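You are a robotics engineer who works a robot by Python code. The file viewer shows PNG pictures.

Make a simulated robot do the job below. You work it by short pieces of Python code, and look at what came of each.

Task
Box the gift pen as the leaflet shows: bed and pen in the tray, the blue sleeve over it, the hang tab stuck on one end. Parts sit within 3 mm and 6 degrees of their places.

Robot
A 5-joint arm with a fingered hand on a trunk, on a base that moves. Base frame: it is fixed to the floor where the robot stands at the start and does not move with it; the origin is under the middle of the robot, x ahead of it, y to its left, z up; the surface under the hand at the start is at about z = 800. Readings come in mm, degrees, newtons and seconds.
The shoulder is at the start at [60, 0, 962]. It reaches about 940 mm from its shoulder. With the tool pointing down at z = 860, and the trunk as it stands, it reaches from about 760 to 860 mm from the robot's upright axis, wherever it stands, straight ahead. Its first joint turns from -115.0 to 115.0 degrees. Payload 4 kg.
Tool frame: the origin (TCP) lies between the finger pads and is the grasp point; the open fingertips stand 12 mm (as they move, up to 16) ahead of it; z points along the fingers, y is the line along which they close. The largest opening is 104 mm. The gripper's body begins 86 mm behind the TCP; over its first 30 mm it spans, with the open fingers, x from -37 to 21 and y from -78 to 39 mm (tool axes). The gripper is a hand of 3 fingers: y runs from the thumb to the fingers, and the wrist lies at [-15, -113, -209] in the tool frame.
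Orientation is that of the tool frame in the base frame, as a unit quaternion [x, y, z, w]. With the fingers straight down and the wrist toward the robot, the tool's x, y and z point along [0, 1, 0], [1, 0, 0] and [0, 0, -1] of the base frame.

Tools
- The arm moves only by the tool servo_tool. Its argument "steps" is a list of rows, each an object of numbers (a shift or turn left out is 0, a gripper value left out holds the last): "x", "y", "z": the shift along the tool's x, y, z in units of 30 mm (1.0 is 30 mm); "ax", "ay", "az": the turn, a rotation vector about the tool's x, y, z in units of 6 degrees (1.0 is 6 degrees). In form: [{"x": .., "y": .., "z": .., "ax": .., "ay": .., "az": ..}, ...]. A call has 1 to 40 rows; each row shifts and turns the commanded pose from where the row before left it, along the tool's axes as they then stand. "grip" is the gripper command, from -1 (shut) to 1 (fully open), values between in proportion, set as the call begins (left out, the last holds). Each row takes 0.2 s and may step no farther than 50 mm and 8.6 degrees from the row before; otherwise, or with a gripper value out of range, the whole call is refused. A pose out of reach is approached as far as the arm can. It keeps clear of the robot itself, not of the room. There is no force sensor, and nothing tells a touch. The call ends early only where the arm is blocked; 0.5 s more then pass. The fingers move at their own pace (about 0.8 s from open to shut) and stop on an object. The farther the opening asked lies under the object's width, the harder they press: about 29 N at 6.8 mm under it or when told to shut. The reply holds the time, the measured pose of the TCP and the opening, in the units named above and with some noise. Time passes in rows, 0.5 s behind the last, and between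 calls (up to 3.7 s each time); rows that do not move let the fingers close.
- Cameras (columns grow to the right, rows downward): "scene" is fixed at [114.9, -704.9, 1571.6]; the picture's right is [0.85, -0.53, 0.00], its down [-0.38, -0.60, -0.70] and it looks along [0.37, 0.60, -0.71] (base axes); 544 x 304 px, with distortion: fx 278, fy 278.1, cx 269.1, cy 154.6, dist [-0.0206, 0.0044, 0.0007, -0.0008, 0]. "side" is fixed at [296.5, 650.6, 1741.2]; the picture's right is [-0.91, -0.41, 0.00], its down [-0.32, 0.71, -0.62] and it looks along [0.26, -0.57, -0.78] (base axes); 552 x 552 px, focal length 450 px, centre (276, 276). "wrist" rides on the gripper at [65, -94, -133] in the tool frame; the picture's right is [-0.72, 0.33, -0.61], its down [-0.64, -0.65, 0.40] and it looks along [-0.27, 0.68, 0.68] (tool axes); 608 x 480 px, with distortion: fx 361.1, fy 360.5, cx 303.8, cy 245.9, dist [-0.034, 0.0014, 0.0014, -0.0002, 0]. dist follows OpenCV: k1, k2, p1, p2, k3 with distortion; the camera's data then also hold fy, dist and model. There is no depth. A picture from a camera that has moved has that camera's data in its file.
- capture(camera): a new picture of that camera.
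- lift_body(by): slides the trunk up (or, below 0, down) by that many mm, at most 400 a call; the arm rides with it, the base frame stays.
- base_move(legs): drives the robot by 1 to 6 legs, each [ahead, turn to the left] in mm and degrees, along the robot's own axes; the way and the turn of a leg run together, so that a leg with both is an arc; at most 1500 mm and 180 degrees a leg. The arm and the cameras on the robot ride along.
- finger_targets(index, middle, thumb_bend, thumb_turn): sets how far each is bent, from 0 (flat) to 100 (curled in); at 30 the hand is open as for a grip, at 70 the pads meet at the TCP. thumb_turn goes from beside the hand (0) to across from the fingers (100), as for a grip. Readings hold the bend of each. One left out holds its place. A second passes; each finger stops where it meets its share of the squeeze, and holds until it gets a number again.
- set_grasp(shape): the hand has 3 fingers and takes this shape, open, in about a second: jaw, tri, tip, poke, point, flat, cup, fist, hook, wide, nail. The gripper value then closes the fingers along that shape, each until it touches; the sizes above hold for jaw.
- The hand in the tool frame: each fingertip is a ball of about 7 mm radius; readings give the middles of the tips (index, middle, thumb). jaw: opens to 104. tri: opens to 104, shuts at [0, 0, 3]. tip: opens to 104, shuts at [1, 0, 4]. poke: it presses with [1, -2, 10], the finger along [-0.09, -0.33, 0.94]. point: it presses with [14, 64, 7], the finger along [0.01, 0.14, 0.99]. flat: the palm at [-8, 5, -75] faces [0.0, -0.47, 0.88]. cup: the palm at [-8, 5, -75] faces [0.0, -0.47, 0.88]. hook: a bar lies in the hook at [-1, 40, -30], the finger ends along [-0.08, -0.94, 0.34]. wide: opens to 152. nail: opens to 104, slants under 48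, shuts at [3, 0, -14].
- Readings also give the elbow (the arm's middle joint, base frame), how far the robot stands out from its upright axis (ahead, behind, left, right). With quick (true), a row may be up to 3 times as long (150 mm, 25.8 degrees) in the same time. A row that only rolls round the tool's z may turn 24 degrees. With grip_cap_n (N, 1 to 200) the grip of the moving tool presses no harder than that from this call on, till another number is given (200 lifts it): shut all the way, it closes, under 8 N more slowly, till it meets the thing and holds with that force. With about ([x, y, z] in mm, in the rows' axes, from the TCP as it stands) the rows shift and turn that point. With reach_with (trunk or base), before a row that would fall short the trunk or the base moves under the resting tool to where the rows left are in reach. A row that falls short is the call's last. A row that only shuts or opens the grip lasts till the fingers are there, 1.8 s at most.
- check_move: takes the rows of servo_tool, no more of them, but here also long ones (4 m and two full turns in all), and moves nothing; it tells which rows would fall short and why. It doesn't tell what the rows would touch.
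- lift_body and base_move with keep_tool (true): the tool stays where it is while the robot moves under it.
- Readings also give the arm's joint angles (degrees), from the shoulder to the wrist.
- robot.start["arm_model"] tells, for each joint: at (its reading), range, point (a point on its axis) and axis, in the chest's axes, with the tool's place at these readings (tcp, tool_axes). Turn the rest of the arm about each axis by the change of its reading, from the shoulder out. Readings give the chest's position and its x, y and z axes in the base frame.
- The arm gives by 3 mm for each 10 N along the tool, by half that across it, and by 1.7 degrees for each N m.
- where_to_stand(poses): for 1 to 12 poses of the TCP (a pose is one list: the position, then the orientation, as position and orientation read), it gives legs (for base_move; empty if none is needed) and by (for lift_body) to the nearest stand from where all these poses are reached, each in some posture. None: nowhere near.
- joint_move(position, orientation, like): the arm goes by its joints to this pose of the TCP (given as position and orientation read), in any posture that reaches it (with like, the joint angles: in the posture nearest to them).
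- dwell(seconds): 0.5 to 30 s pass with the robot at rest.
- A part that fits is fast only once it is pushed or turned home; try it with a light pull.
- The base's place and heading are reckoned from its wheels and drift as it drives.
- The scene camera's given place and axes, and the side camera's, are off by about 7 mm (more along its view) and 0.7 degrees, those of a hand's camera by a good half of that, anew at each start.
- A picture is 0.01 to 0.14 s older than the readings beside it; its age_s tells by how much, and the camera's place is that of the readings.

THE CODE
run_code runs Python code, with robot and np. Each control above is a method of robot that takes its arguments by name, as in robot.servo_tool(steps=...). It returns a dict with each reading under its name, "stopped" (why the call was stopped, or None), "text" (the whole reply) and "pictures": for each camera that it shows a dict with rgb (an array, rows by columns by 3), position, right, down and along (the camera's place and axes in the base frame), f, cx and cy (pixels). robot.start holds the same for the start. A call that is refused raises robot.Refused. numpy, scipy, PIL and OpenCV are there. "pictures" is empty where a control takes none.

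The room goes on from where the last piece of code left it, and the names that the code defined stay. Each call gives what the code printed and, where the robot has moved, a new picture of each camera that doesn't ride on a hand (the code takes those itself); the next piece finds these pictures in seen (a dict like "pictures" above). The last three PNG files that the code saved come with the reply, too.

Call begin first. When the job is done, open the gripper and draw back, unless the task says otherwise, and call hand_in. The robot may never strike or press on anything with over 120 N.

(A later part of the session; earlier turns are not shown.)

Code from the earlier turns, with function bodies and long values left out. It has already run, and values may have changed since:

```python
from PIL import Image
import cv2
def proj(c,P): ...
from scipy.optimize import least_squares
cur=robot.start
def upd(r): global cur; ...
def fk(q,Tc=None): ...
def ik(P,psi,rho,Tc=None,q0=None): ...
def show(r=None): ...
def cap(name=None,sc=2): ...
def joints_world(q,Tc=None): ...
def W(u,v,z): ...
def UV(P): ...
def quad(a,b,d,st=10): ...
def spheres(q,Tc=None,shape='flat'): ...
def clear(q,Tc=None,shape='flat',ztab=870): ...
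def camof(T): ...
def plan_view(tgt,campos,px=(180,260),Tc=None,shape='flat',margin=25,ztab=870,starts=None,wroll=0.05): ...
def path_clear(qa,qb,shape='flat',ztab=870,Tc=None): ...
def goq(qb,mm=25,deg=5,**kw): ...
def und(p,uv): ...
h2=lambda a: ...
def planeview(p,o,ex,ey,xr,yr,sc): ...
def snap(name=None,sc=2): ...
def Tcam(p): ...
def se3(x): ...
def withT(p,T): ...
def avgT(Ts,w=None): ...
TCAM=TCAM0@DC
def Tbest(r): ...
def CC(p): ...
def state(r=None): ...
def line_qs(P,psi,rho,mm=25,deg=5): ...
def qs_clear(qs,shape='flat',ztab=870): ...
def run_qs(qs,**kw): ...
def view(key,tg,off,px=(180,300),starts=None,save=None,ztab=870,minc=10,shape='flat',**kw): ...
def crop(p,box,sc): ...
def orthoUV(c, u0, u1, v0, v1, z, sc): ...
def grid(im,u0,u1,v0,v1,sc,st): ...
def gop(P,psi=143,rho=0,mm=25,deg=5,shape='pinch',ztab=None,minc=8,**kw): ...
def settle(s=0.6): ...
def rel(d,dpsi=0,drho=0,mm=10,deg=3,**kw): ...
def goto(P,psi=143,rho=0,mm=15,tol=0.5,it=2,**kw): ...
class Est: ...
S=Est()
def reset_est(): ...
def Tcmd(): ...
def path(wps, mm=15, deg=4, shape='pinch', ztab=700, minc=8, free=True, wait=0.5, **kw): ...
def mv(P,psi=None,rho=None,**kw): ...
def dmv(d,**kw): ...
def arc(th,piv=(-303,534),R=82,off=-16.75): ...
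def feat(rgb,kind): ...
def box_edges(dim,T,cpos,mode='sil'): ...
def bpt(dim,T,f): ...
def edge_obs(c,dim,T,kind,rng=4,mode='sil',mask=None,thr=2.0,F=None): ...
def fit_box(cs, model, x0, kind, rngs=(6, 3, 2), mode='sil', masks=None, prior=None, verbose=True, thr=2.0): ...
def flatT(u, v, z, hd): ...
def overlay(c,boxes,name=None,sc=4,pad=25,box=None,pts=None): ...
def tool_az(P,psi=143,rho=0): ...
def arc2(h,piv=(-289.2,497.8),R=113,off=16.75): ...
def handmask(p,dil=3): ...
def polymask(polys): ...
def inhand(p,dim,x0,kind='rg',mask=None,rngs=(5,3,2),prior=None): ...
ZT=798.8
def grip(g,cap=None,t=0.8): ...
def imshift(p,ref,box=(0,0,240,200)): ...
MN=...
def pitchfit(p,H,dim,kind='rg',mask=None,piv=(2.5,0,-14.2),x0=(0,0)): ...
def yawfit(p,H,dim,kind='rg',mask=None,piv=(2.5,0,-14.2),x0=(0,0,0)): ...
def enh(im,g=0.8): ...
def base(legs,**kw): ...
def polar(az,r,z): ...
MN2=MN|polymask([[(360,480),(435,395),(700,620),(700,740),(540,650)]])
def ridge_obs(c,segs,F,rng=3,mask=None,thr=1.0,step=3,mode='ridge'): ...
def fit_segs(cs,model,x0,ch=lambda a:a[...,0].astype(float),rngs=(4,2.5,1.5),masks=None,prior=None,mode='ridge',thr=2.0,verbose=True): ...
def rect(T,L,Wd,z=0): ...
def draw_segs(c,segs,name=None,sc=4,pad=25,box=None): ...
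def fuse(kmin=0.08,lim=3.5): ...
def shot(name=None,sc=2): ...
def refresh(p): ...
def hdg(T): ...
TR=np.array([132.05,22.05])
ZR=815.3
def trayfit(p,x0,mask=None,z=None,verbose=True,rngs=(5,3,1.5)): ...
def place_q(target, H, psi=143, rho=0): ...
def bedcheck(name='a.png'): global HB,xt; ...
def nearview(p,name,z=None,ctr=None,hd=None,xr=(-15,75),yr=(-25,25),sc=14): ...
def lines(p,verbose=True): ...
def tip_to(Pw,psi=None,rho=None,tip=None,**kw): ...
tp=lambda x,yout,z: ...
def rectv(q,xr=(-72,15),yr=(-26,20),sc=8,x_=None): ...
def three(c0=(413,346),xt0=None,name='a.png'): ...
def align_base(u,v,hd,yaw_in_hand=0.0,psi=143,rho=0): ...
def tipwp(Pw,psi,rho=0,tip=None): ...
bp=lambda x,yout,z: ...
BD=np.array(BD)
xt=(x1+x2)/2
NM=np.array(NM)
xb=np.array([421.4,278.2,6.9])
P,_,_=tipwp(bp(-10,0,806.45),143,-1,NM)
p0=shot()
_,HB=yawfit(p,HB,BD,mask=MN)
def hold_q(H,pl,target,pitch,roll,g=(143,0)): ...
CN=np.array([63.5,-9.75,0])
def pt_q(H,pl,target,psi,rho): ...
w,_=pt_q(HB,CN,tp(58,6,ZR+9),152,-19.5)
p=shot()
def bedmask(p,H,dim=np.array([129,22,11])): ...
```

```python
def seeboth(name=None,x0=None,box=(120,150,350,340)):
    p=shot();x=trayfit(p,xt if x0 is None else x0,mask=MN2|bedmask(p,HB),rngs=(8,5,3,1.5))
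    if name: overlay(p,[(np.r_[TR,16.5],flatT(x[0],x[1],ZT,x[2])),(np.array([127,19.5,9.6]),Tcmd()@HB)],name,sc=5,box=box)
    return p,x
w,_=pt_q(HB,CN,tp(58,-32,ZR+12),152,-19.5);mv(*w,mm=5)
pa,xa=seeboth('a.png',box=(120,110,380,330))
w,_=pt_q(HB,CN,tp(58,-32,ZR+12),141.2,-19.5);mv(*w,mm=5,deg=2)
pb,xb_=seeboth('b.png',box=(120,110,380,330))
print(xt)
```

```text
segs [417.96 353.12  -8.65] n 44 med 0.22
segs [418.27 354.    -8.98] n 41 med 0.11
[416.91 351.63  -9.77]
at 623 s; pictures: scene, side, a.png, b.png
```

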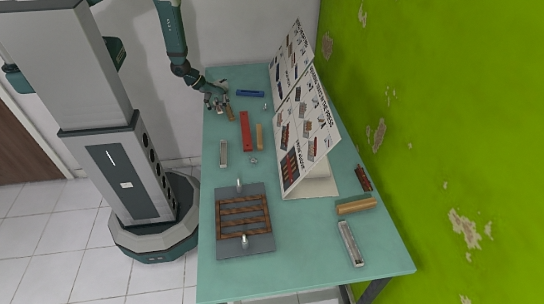

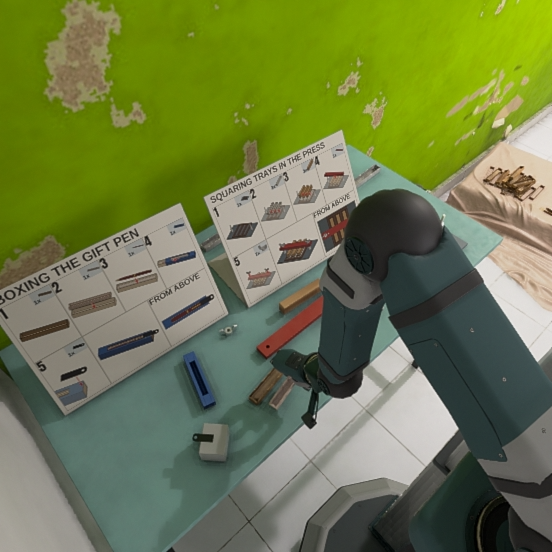

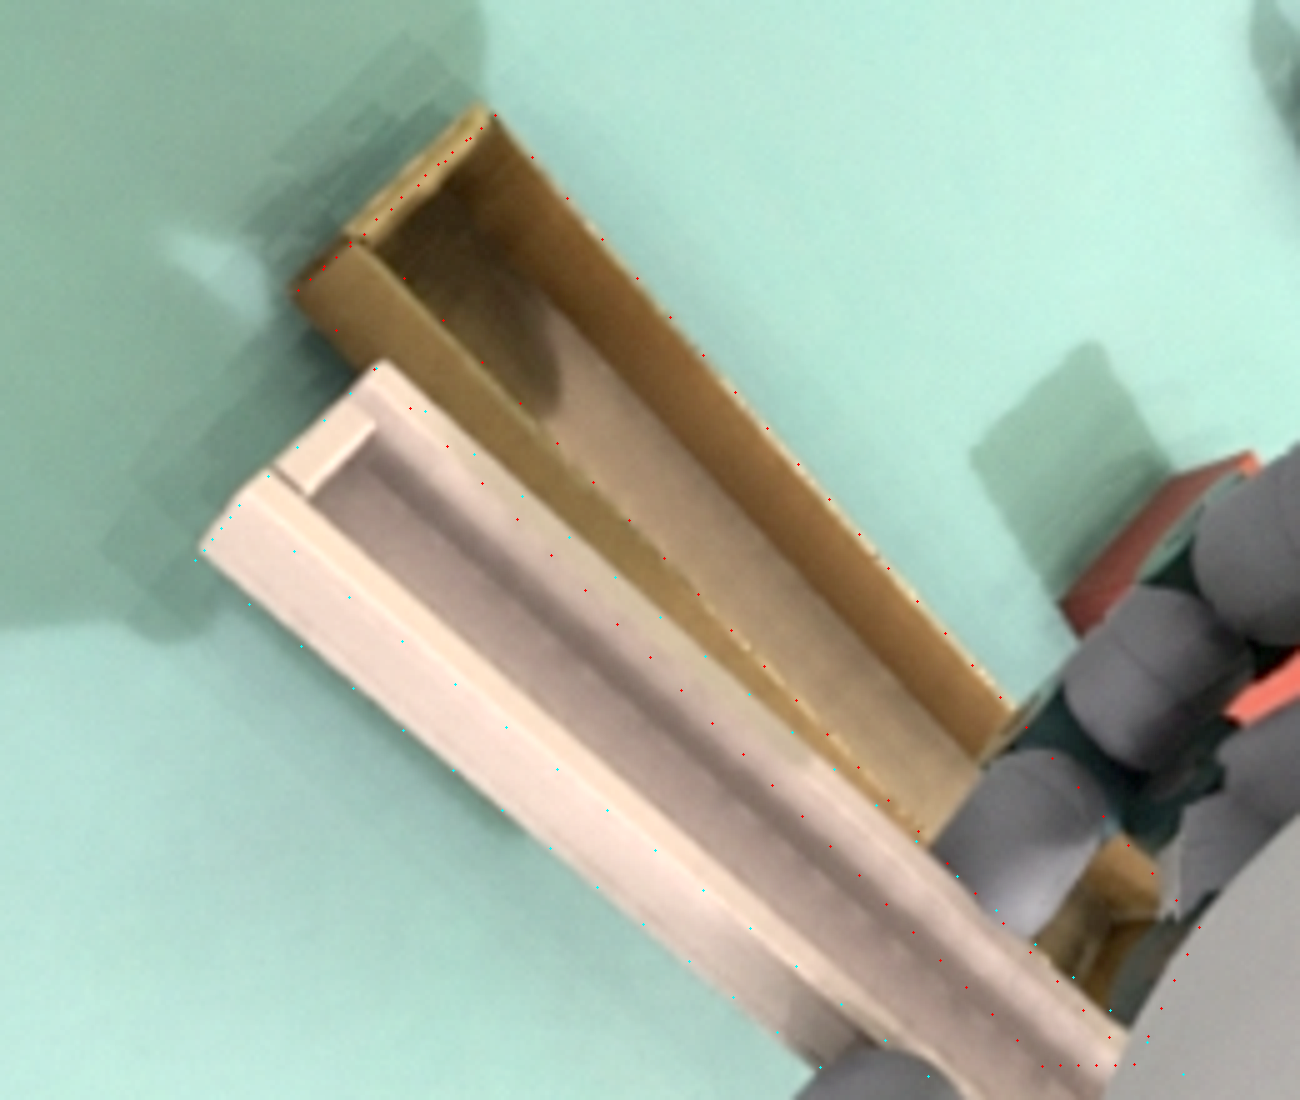

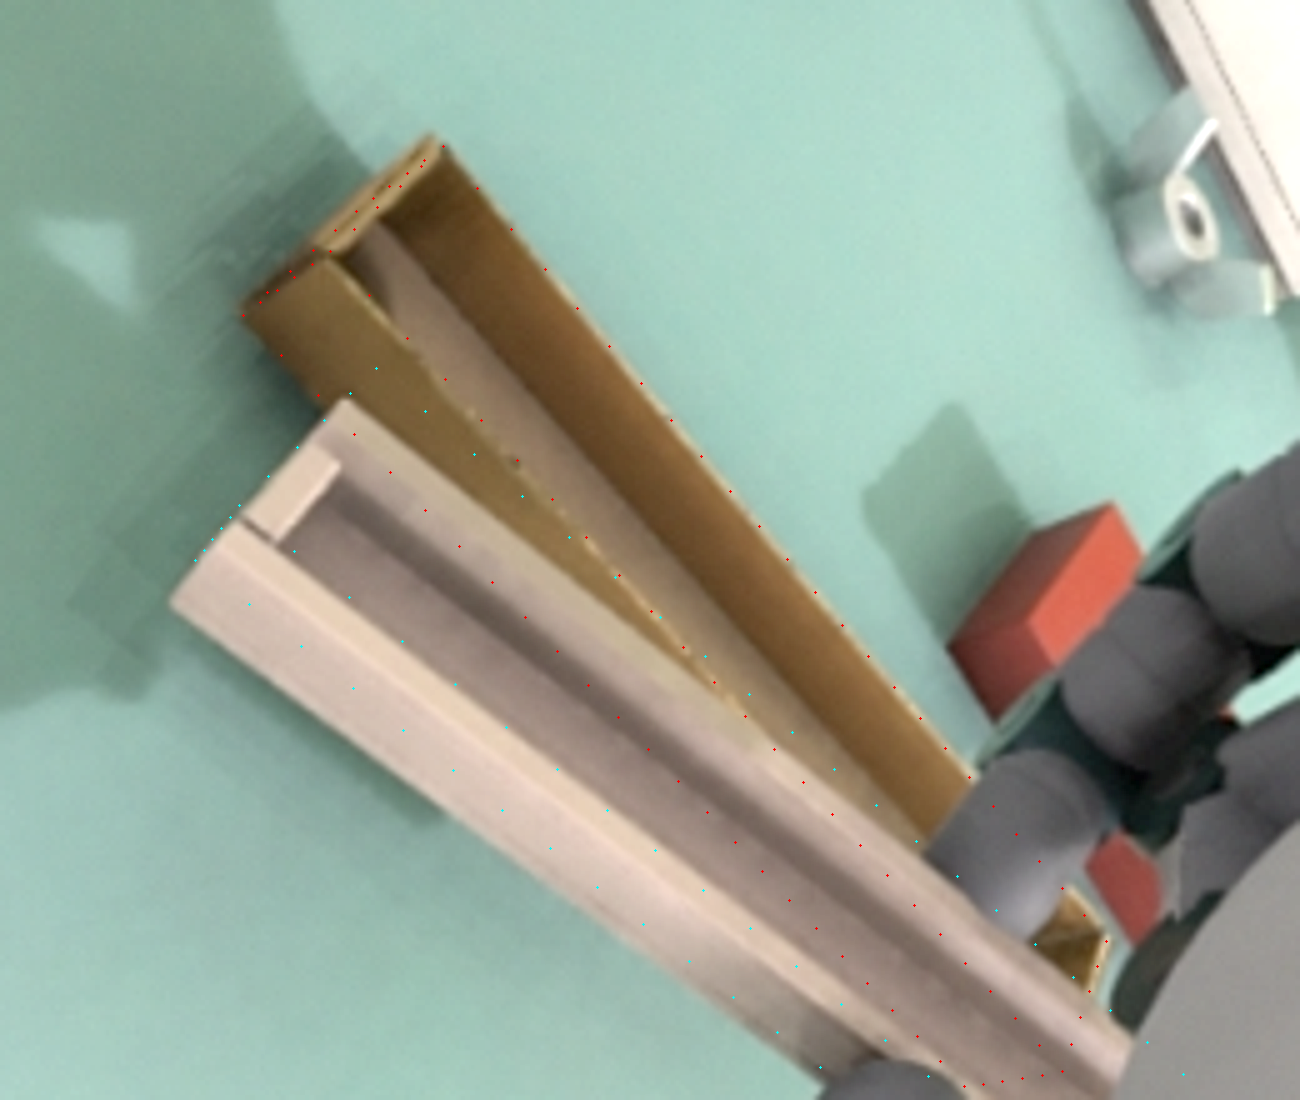

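```python
print(cur['finger_gap'],cur['fingertips'],cur['bend'])
p1=shot();upd(robot.dwell(seconds=0.5));p2=shot();print(cur['finger_gap'],cur['fingertips'],cur['bend'])
Image.fromarray(np.vstack([np.hstack([enh(crop(q,(140,170,360,380),3)) for q in r]) for r in((pa,pb),(p1,p2))])).save('a.png')
```

```text
16.7 [[2.5, 15.0, -14.7], [-9.8, -3.5, -57.1], [1.0, -17.2, -14.9]] [73.0, 100.0, 50.0, 100.0]
16.7 [[2.5, 15.0, -14.7], [-9.8, -3.5, -57.1], [1.0, -17.2, -14.9]] [73.0, 100.0, 50.0, 100.0]
at 624 s; pictures: scene, side, a.png
```

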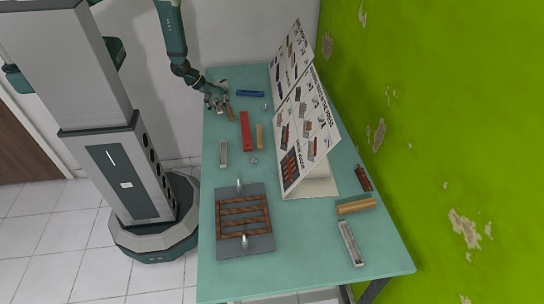

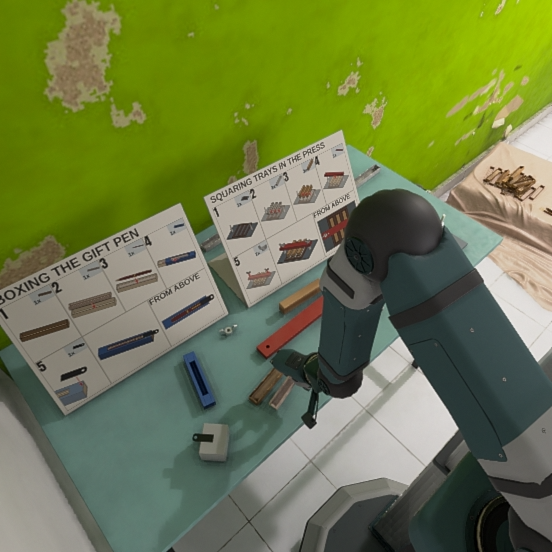

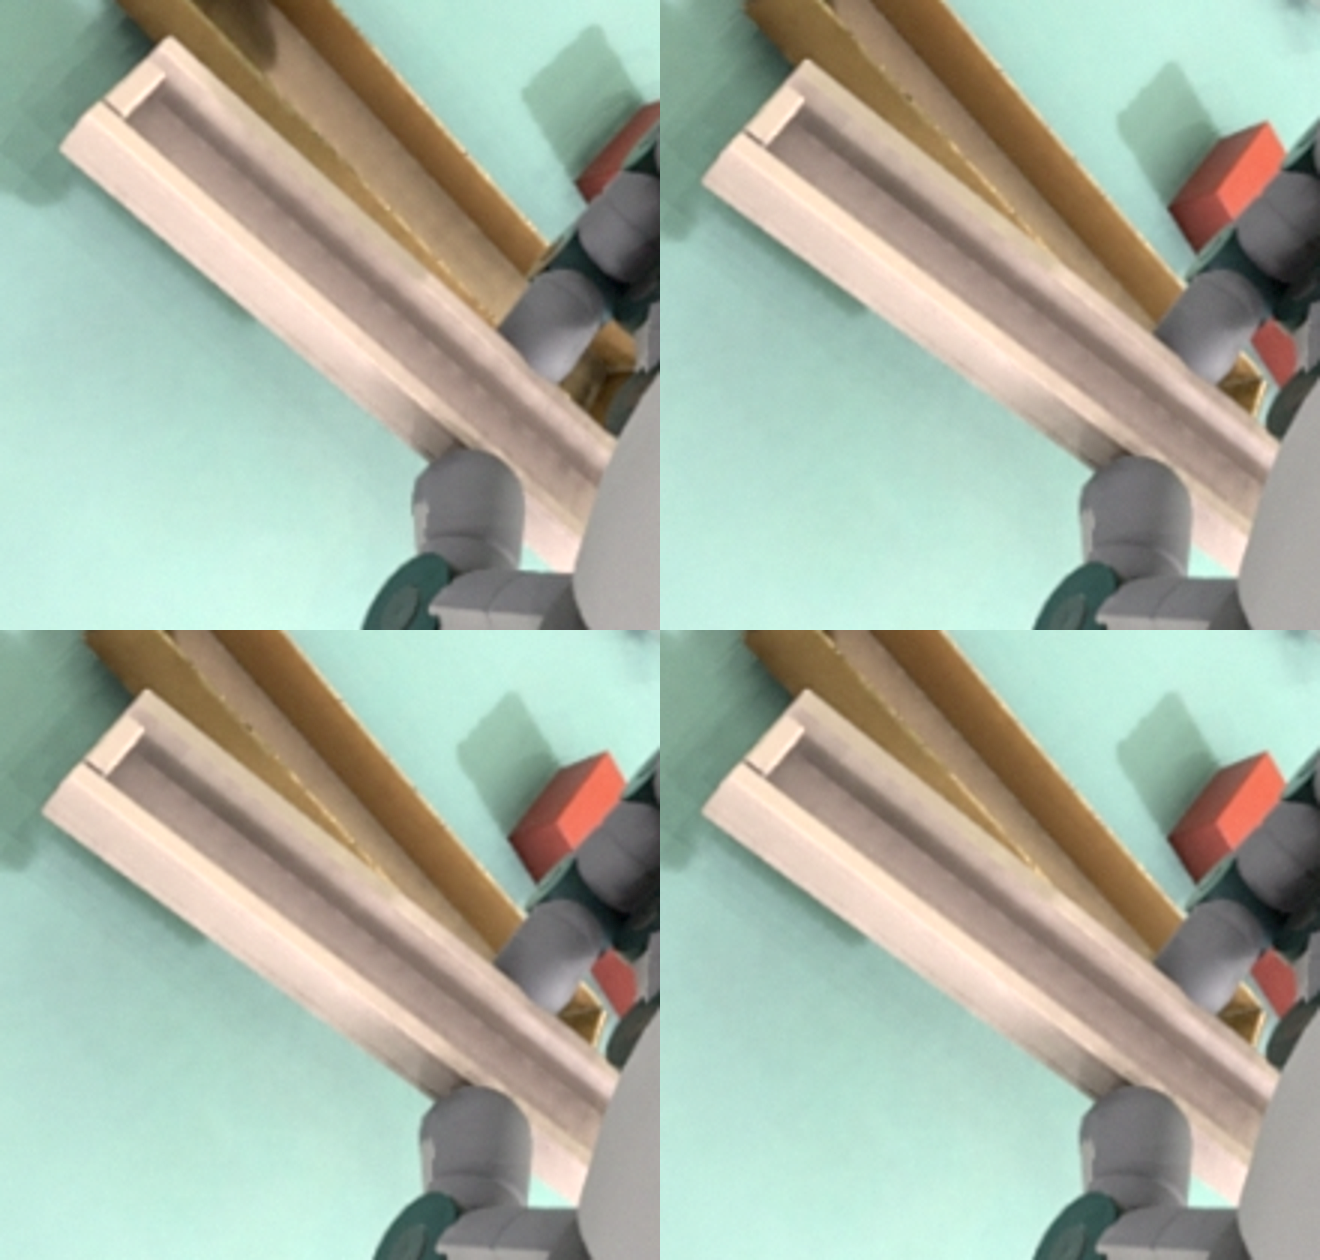

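```python
_feat0=feat
def feat(a,kind):
    if kind=='R': return a[...,0].astype(float)
    if kind=='RB': return np.minimum(a[...,0].astype(float),a[...,2]*1.15)
    return _feat0(a,kind)
HB0=HB.copy()
xA,HA=yawfit(pa,HB0,BD,kind='RB',mask=MN)
xB,HBB=yawfit(p2,HB0,BD,kind='RB',mask=MN,x0=(-4,-0.5,0))
for H in(HB0,HA,HBB): print((H@np.r_[CN,1])[:3])
i1=overlay(withT(pa,TCAM),[(BD,HA)],None,sc=4,box=(140,170,360,380));i2=overlay(withT(p2,TCAM),[(BD,HBB)],None,sc=4,box=(140,170,360,380))
Image.fromarray(np.hstack([i1,i2])).save('a.png')
```

```text
fit [ 1.74 -0.7   0.  ] n 57 med 0.34
fit [-2.64 -1.45 -0.54] n 51 med 0.21
[76.73  8.76 -7.2 ]
[76.44 10.31 -7.2 ]
[76.52  3.88 -7.2 ]
at 624 s; pictures: a.png
```

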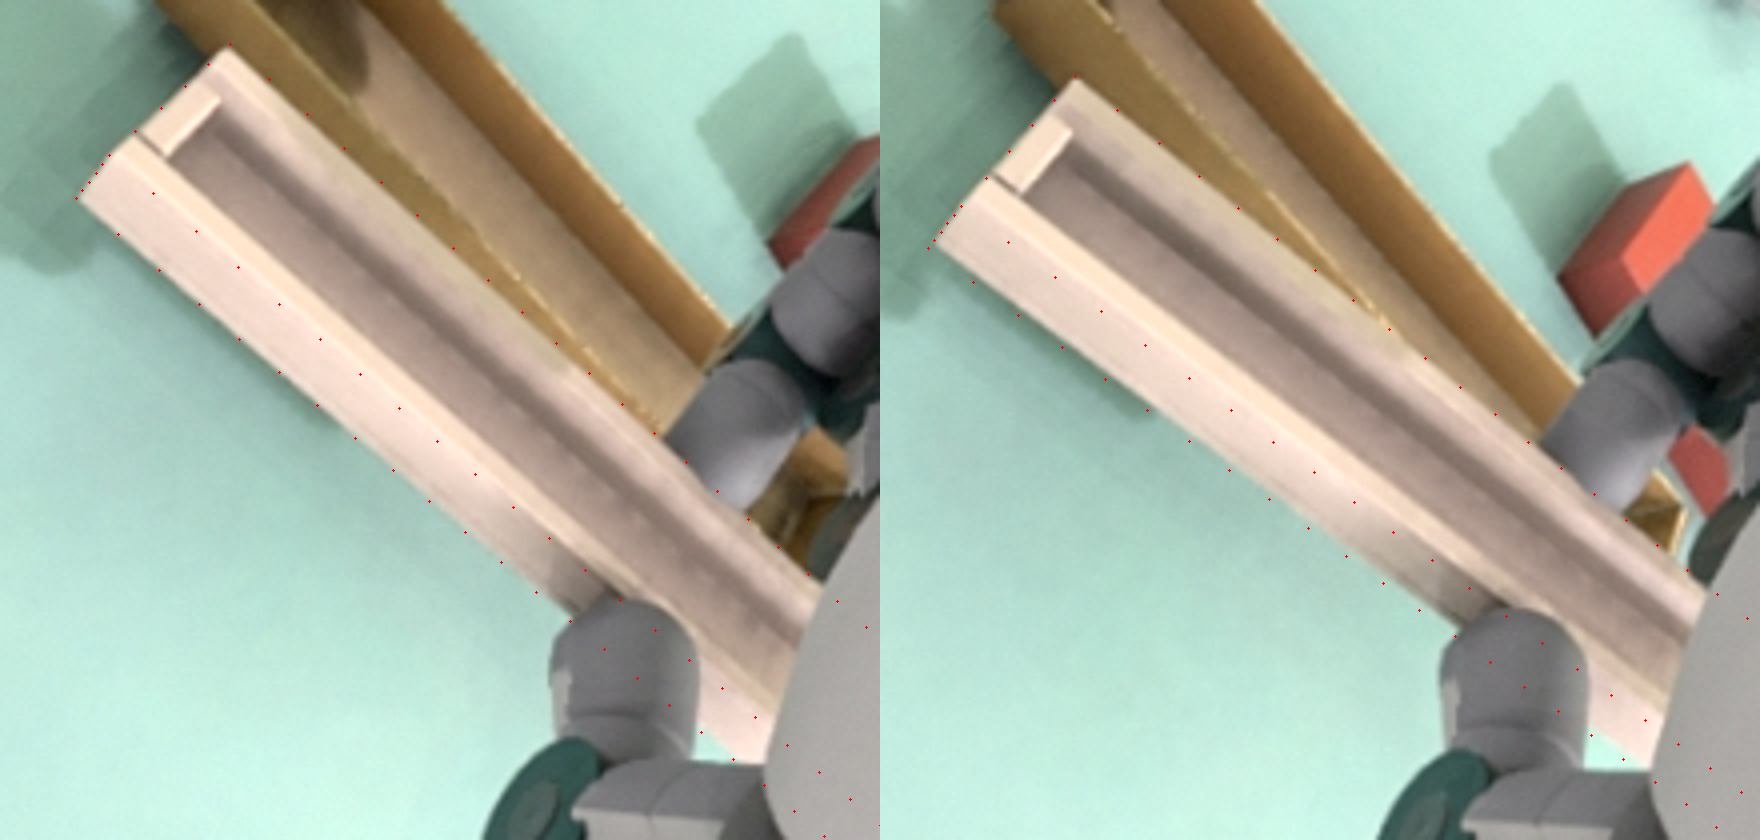

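```python
BT=np.array([127,19.6,9.6])
xB,HB=yawfit(p2,HB0,BT,kind='RB',mask=MN,x0=(-2.6,-1.4,-0.5))
vs=[]
for y,z in((-32,13),(30,13),(50,16)):
    w,_=pt_q(HB0,CN,tp(58,y,ZR+z),152,-19.5);mv(*w,mm=6,deg=2);q=shot();vs.append(q)
    print(yawfit(q,HB0,BT,kind='RB',mask=MN,x0=(-0.5,-1,0))[0])
vs=[refresh(q) for q in vs]
ms=[MN2|bedmask(q,HB0,np.array([130,32,11])) for q in vs]
for q,m in zip(vs,ms): trayfit(q,[418,353,-9],mask=m)
x4=fit_segs(vs,lambda x,i:rect(flatT(x[0],x[1],x[3],x[2]),*TR),[418,353,-9,ZR],masks=ms,rngs=(5,3,1.5))
Image.fromarray(np.hstack([overlay(q,[(np.r_[TR,16.5],flatT(x4[0],x4[1],x4[3]-16.5,x4[2]))],None,sc=3,box=(60,150,360,450)) for q in vs[1:]])).save('a.png')
```

```text
fit [-2.57 -1.34 -0.13] n 55 med 0.18
fit [ 1.   -1.32  0.35] n 57 med 0.22
[ 1.   -1.32  0.35]
fit [ 0.96 -1.3   0.33] n 57 med 0.3
[ 0.96 -1.3   0.33]
fit [ 0.93 -1.26  0.34] n 57 med 0.3
[ 0.93 -1.26  0.34]
segs [417.52 351.16  -8.5 ] n 37 med 0.18
segs [417.64 354.26  -9.86] n 59 med 0.2
segs [419.28 353.3   -9.83] n 98 med 0.4
segs [417.76 353.84  -9.62 813.98] n 132 med 0.24
at 630 s; pictures: scene, side, a.png
```

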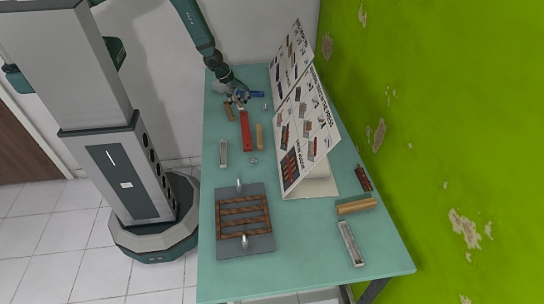

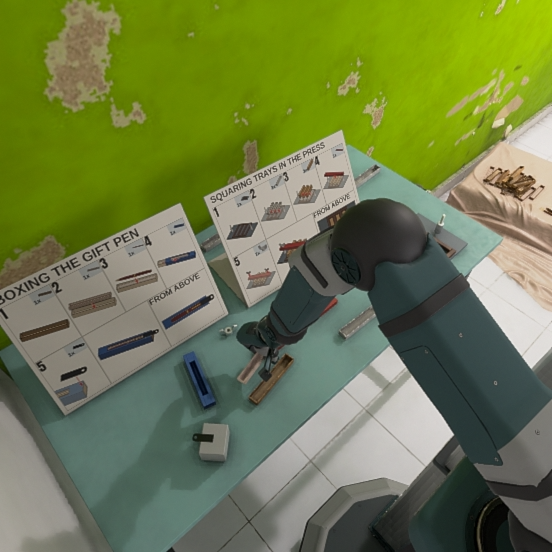

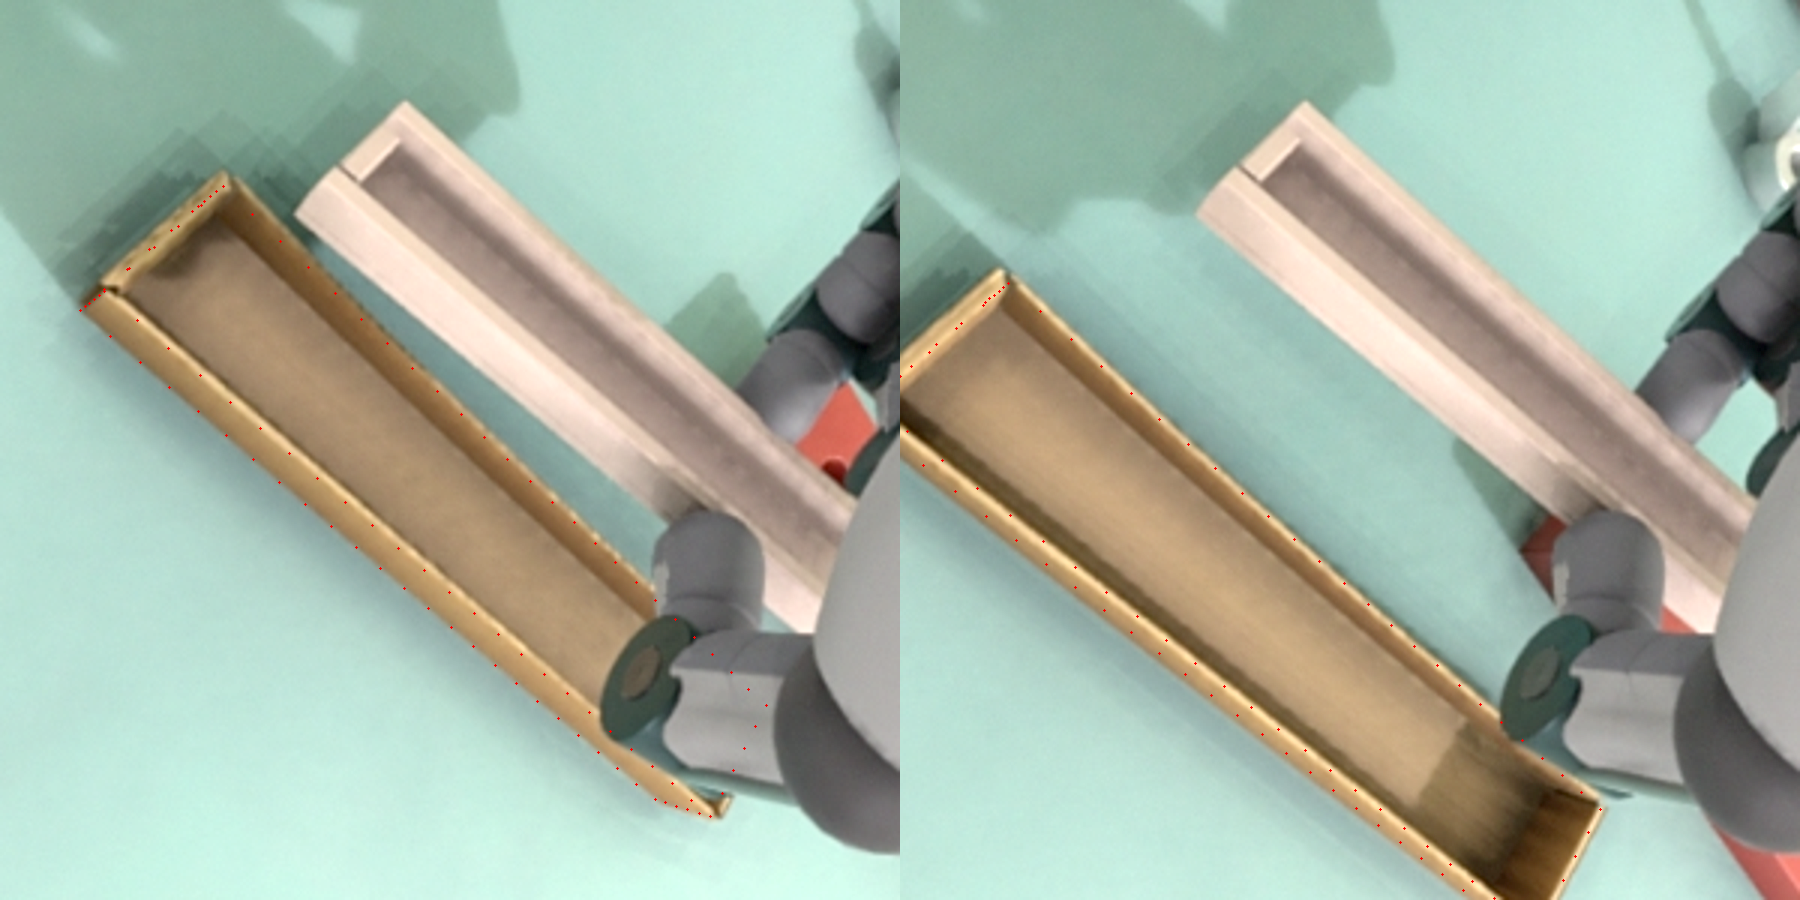

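```python
xt=np.array([418.6,353.4,-9.6]);Tt=flatT(xt[0],xt[1],0,xt[2])
xh,HB=yawfit(vs[-1],HB0,BT,kind='RB',mask=MN,x0=(1,-1.3,0.3))
BOX=(130,150,330,320)
def look(box=BOX,sc=4,fit=True):
    global xh,HB
    q=shot()
    if fit:
        best=None
        for y0 in(xh[0],):
            xh,HB=yawfit(q,HB0,BT,kind='RB',mask=MN,x0=(y0,xh[1],xh[2]))
    im=overlay(q,[(np.r_[TR,16.5],flatT(xt[0],xt[1],ZT,xt[2])),(BT,Tcmd()@HB)],None,sc=sc,box=box);return q,im
w,o=pt_q(HB,CN,tp(59,3,ZR+10),155,-19.5);mv(*w,mm=6,deg=2);print(o)
q1,i1=look()
w,o=pt_q(HB,CN,tp(59,5.5,ZR+3),155,-19.5);mv(*w,mm=3)
w,o=pt_q(HB,CN,tp(59,5.5,ZR-2.6),155,-19.5);mv(*w,mm=1.5,free=False)
q2,i2=look()
Image.fromarray(np.hstack([i1,i2])).save('a.png')
```

```text
fit [ 0.93 -1.26  0.34] n 57 med 0.31
[-11.     7.6   13.08]
fit [ 0.88 -1.21  0.36] n 57 med 0.25
fit [ 0.9  -1.21  0.37] n 57 med 0.21
at 636 s; pictures: scene, side, a.png
```

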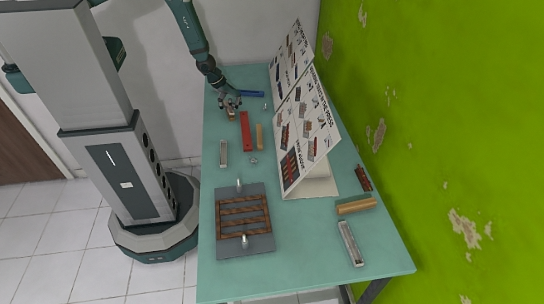

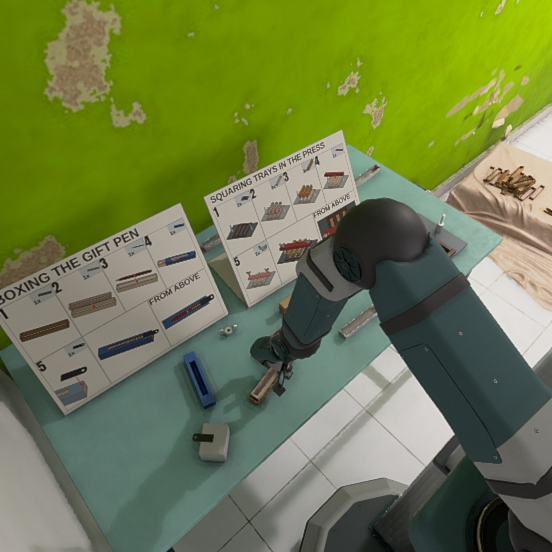

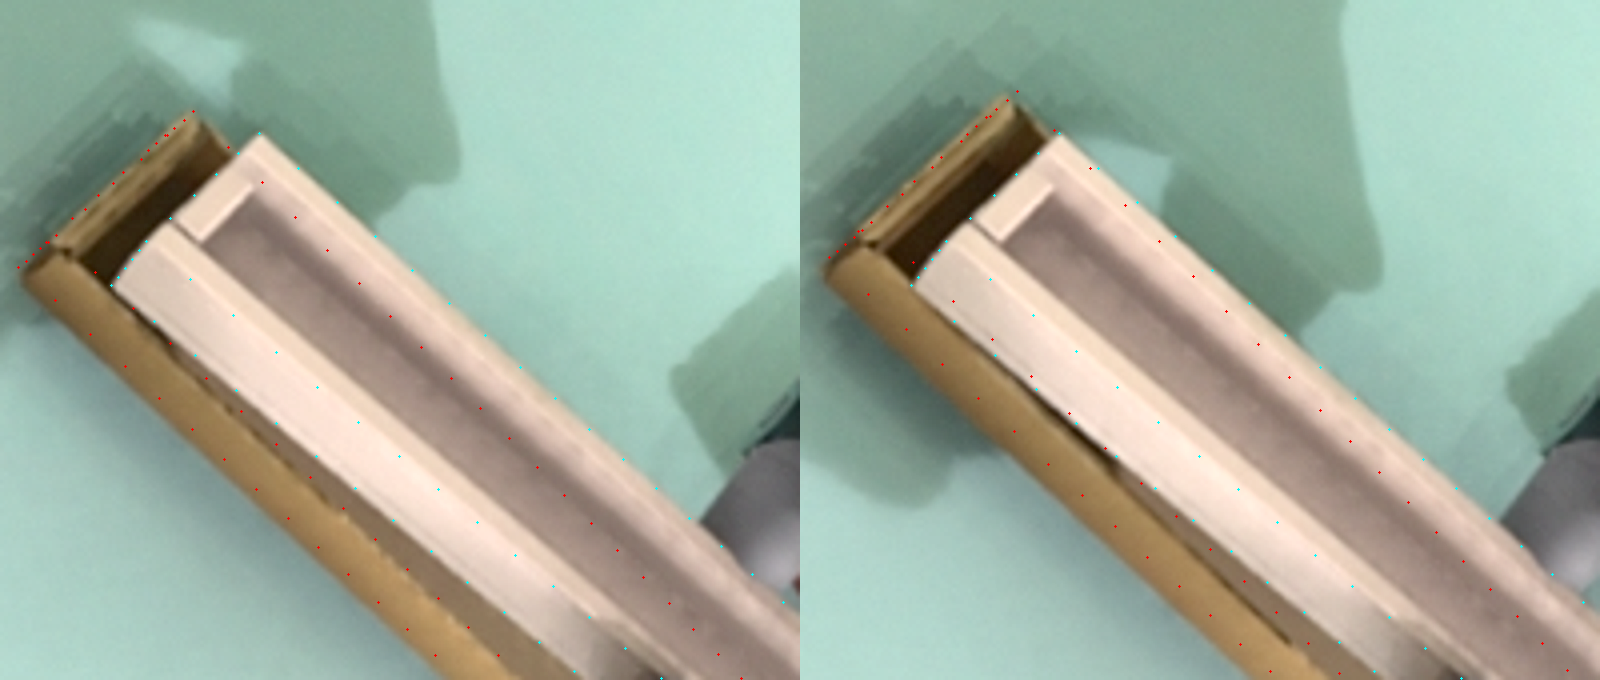

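```python
w,o=pt_q(HB,CN,tp(59,10.2,ZR-2.6),155,-19.5);mv(*w,mm=1.2,free=False)
q1,i1=look()
w,o=pt_q(HB,CN,tp(59.5,9.8,ZR-5.5),152,-19.5);mv(*w,mm=1.2,deg=1,free=False)
q2,i2=look()
Image.fromarray(np.hstack([i1,i2])).save('a.png')
```

```text
fit [ 0.8  -1.16  0.35] n 57 med 0.27
fit [ 1.02 -1.24  0.34] n 57 med 0.25
at 639 s; pictures: scene, side, a.png
```

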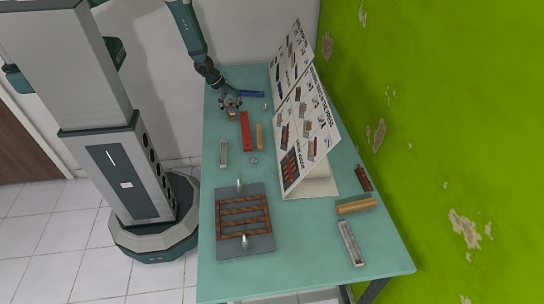

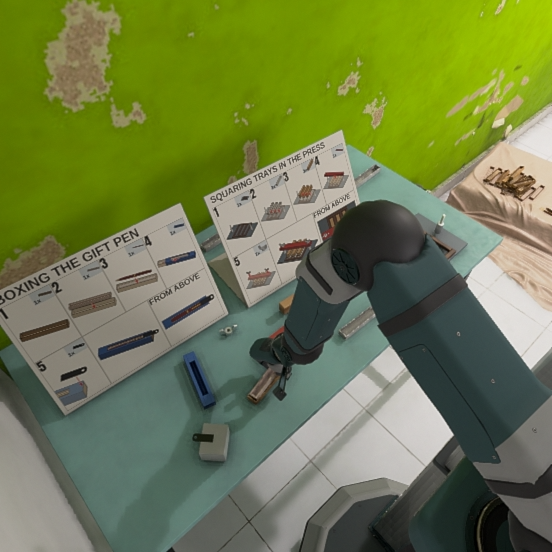

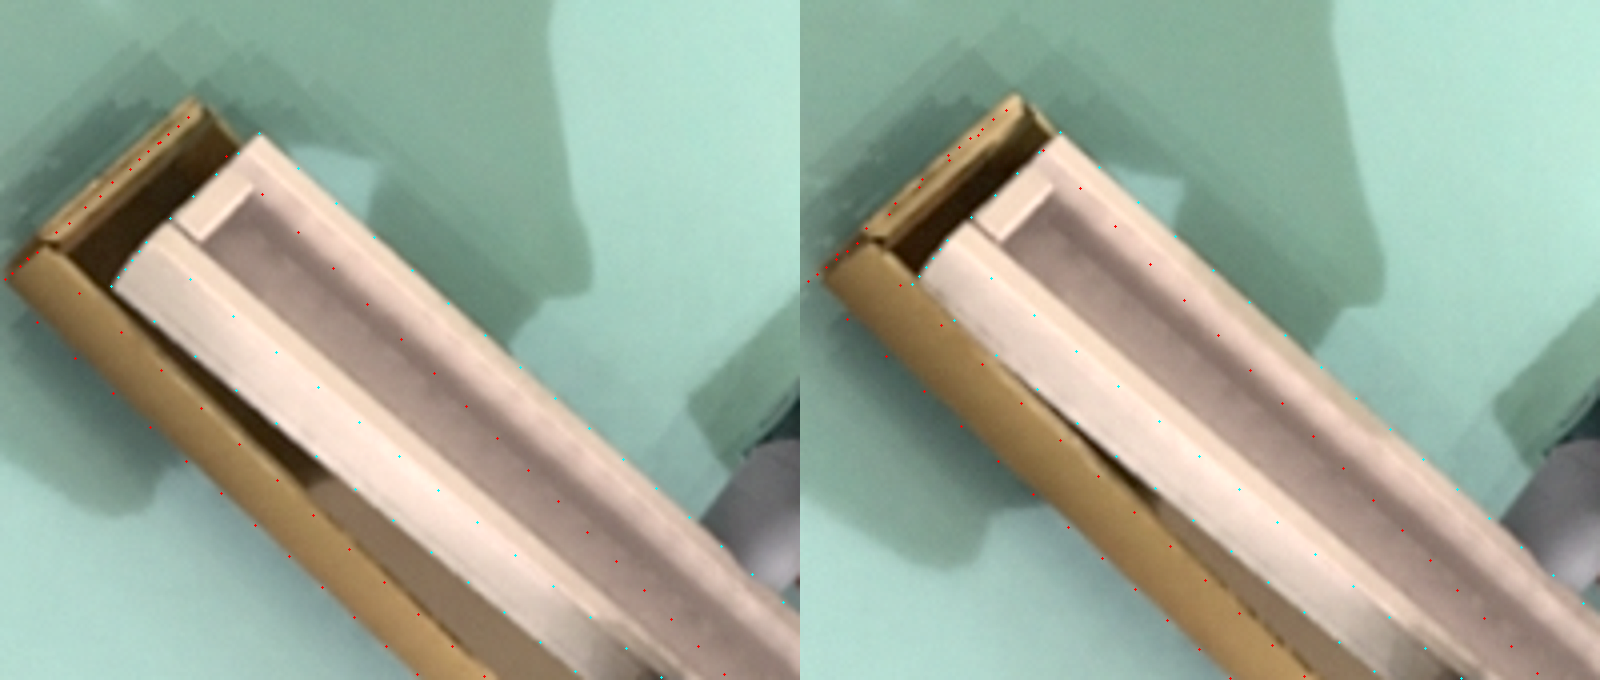

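```python
w,o=pt_q(HB,CN,tp(60.5,10.0,ZR-8.5),146,-19.5);mv(*w,mm=1.2,deg=1,free=False);print(o)
q1,i1=look()
w,o=pt_q(HB,CN,tp(62,10.0,ZR-12),141.2,-19.5);mv(*w,mm=1.2,deg=1,free=False);print(o)
q2,i2=look()
Image.fromarray(np.hstack([i1,i2])).save('a.png');Image.fromarray(enh(crop(q2,(100,120,420,440),3))).save('b.png')
```

```text
[-9.96 10.19  4.38]
fit [ 0.99 -1.16  0.28] n 51 med 0.28
[-9.28 11.47 -0.25]
fit [ 0.63 -0.84 -0.25] n 38 med 0.15
at 643 s; pictures: scene, side, a.png, b.png
```

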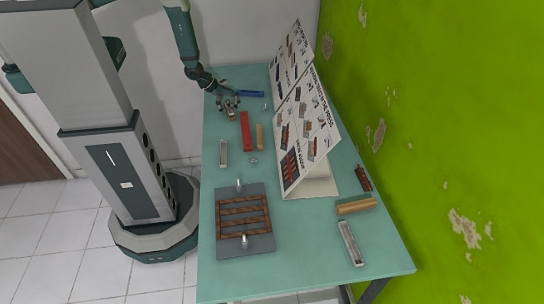

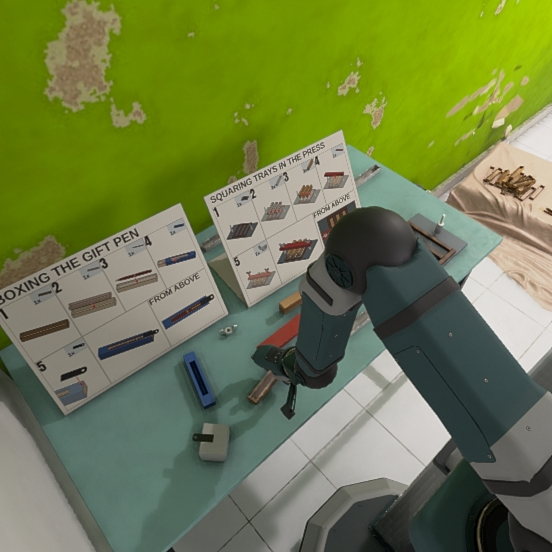

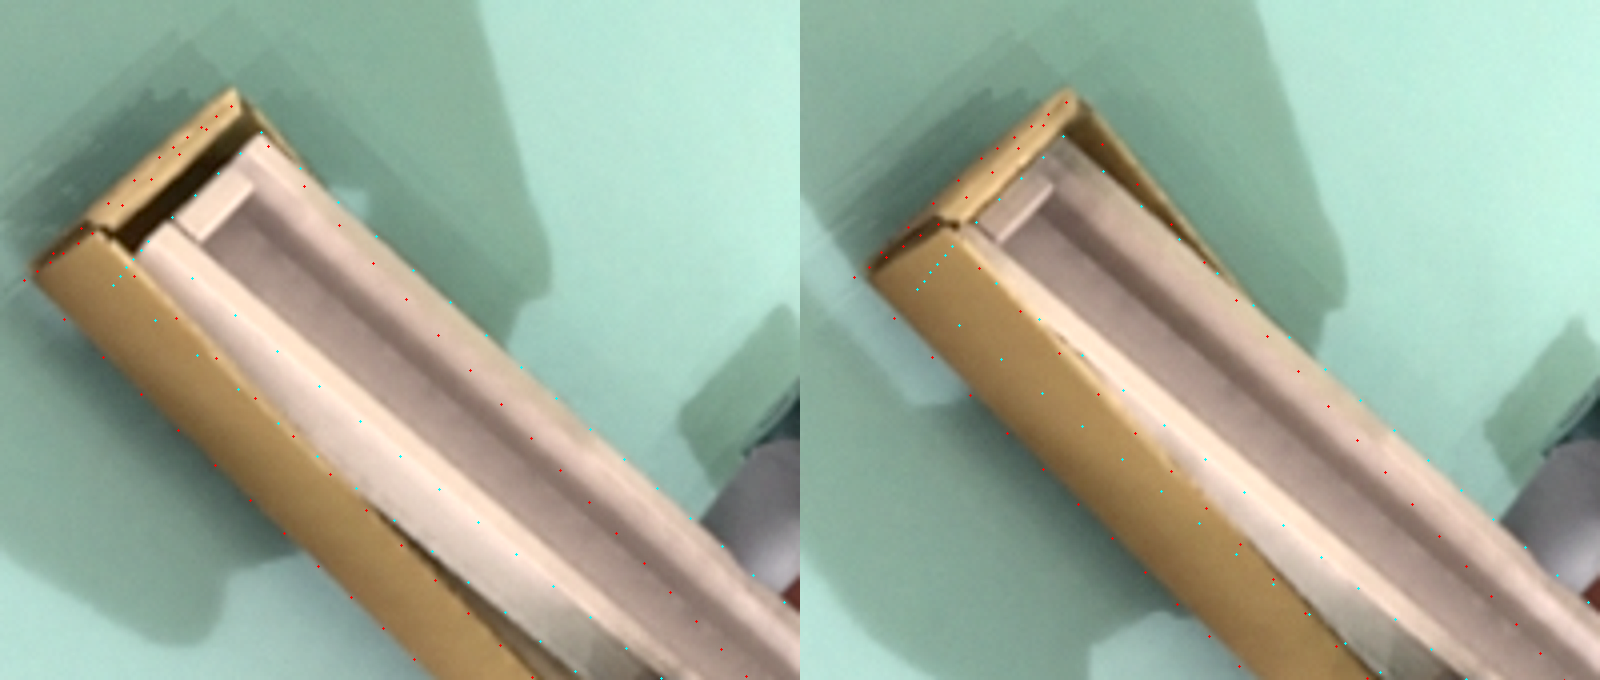

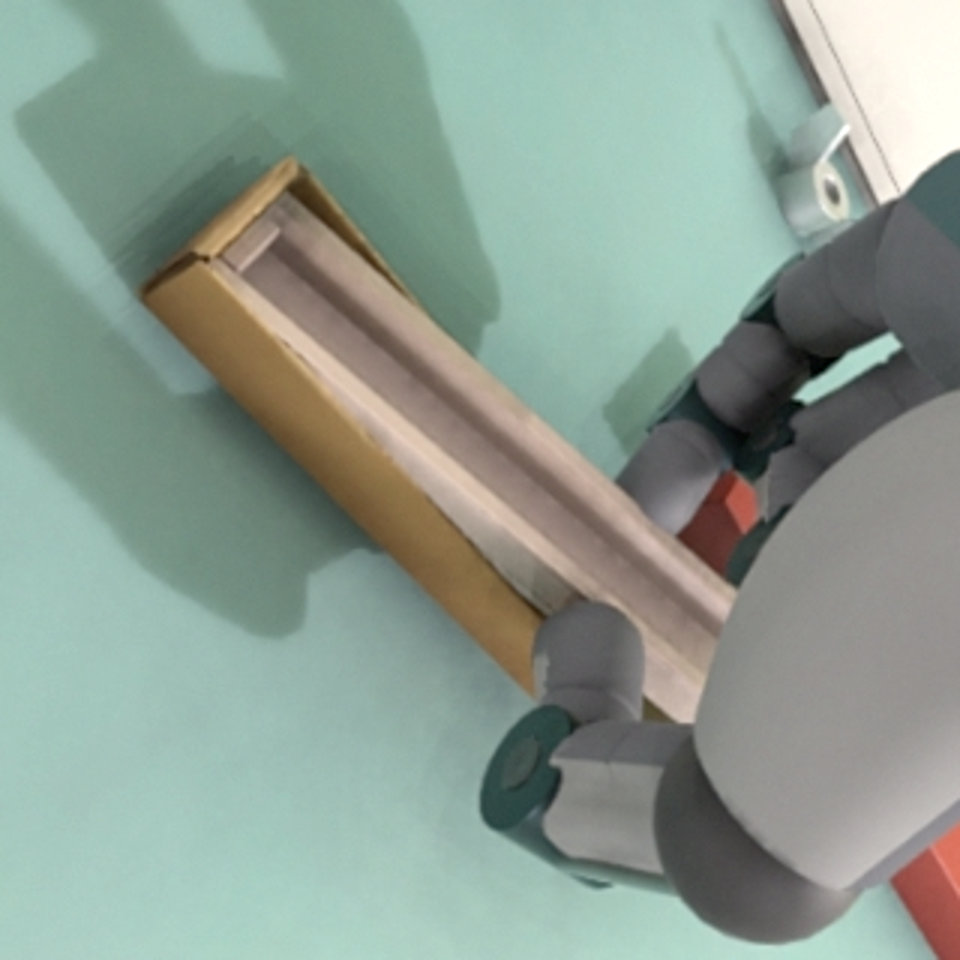

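```python
w,o=pt_q(HB,CN,tp(64,10.0,ZR-14.2),141.2,-19.5);mv(*w,mm=1.0,deg=1,free=False);print(o)
q1,i1=look(fit=False)
grip(-0.35,t=1.2)
q2,i2=look(fit=False)
Image.fromarray(np.hstack([enh(crop(q,(100,120,420,440),3)) for q in(q1,q2)])).save('b.png')
```

```text
[-9.94 11.47 -0.17]
grip -0.35 gap 34.1 [[2.1, 24.4, -12.8], [-9.1, -3.5, -46.7], [2.1, -25.3, -14.8]] [68.0, 93.0, 48.0, 100.0]
at 647 s; pictures: scene, side, b.png
```

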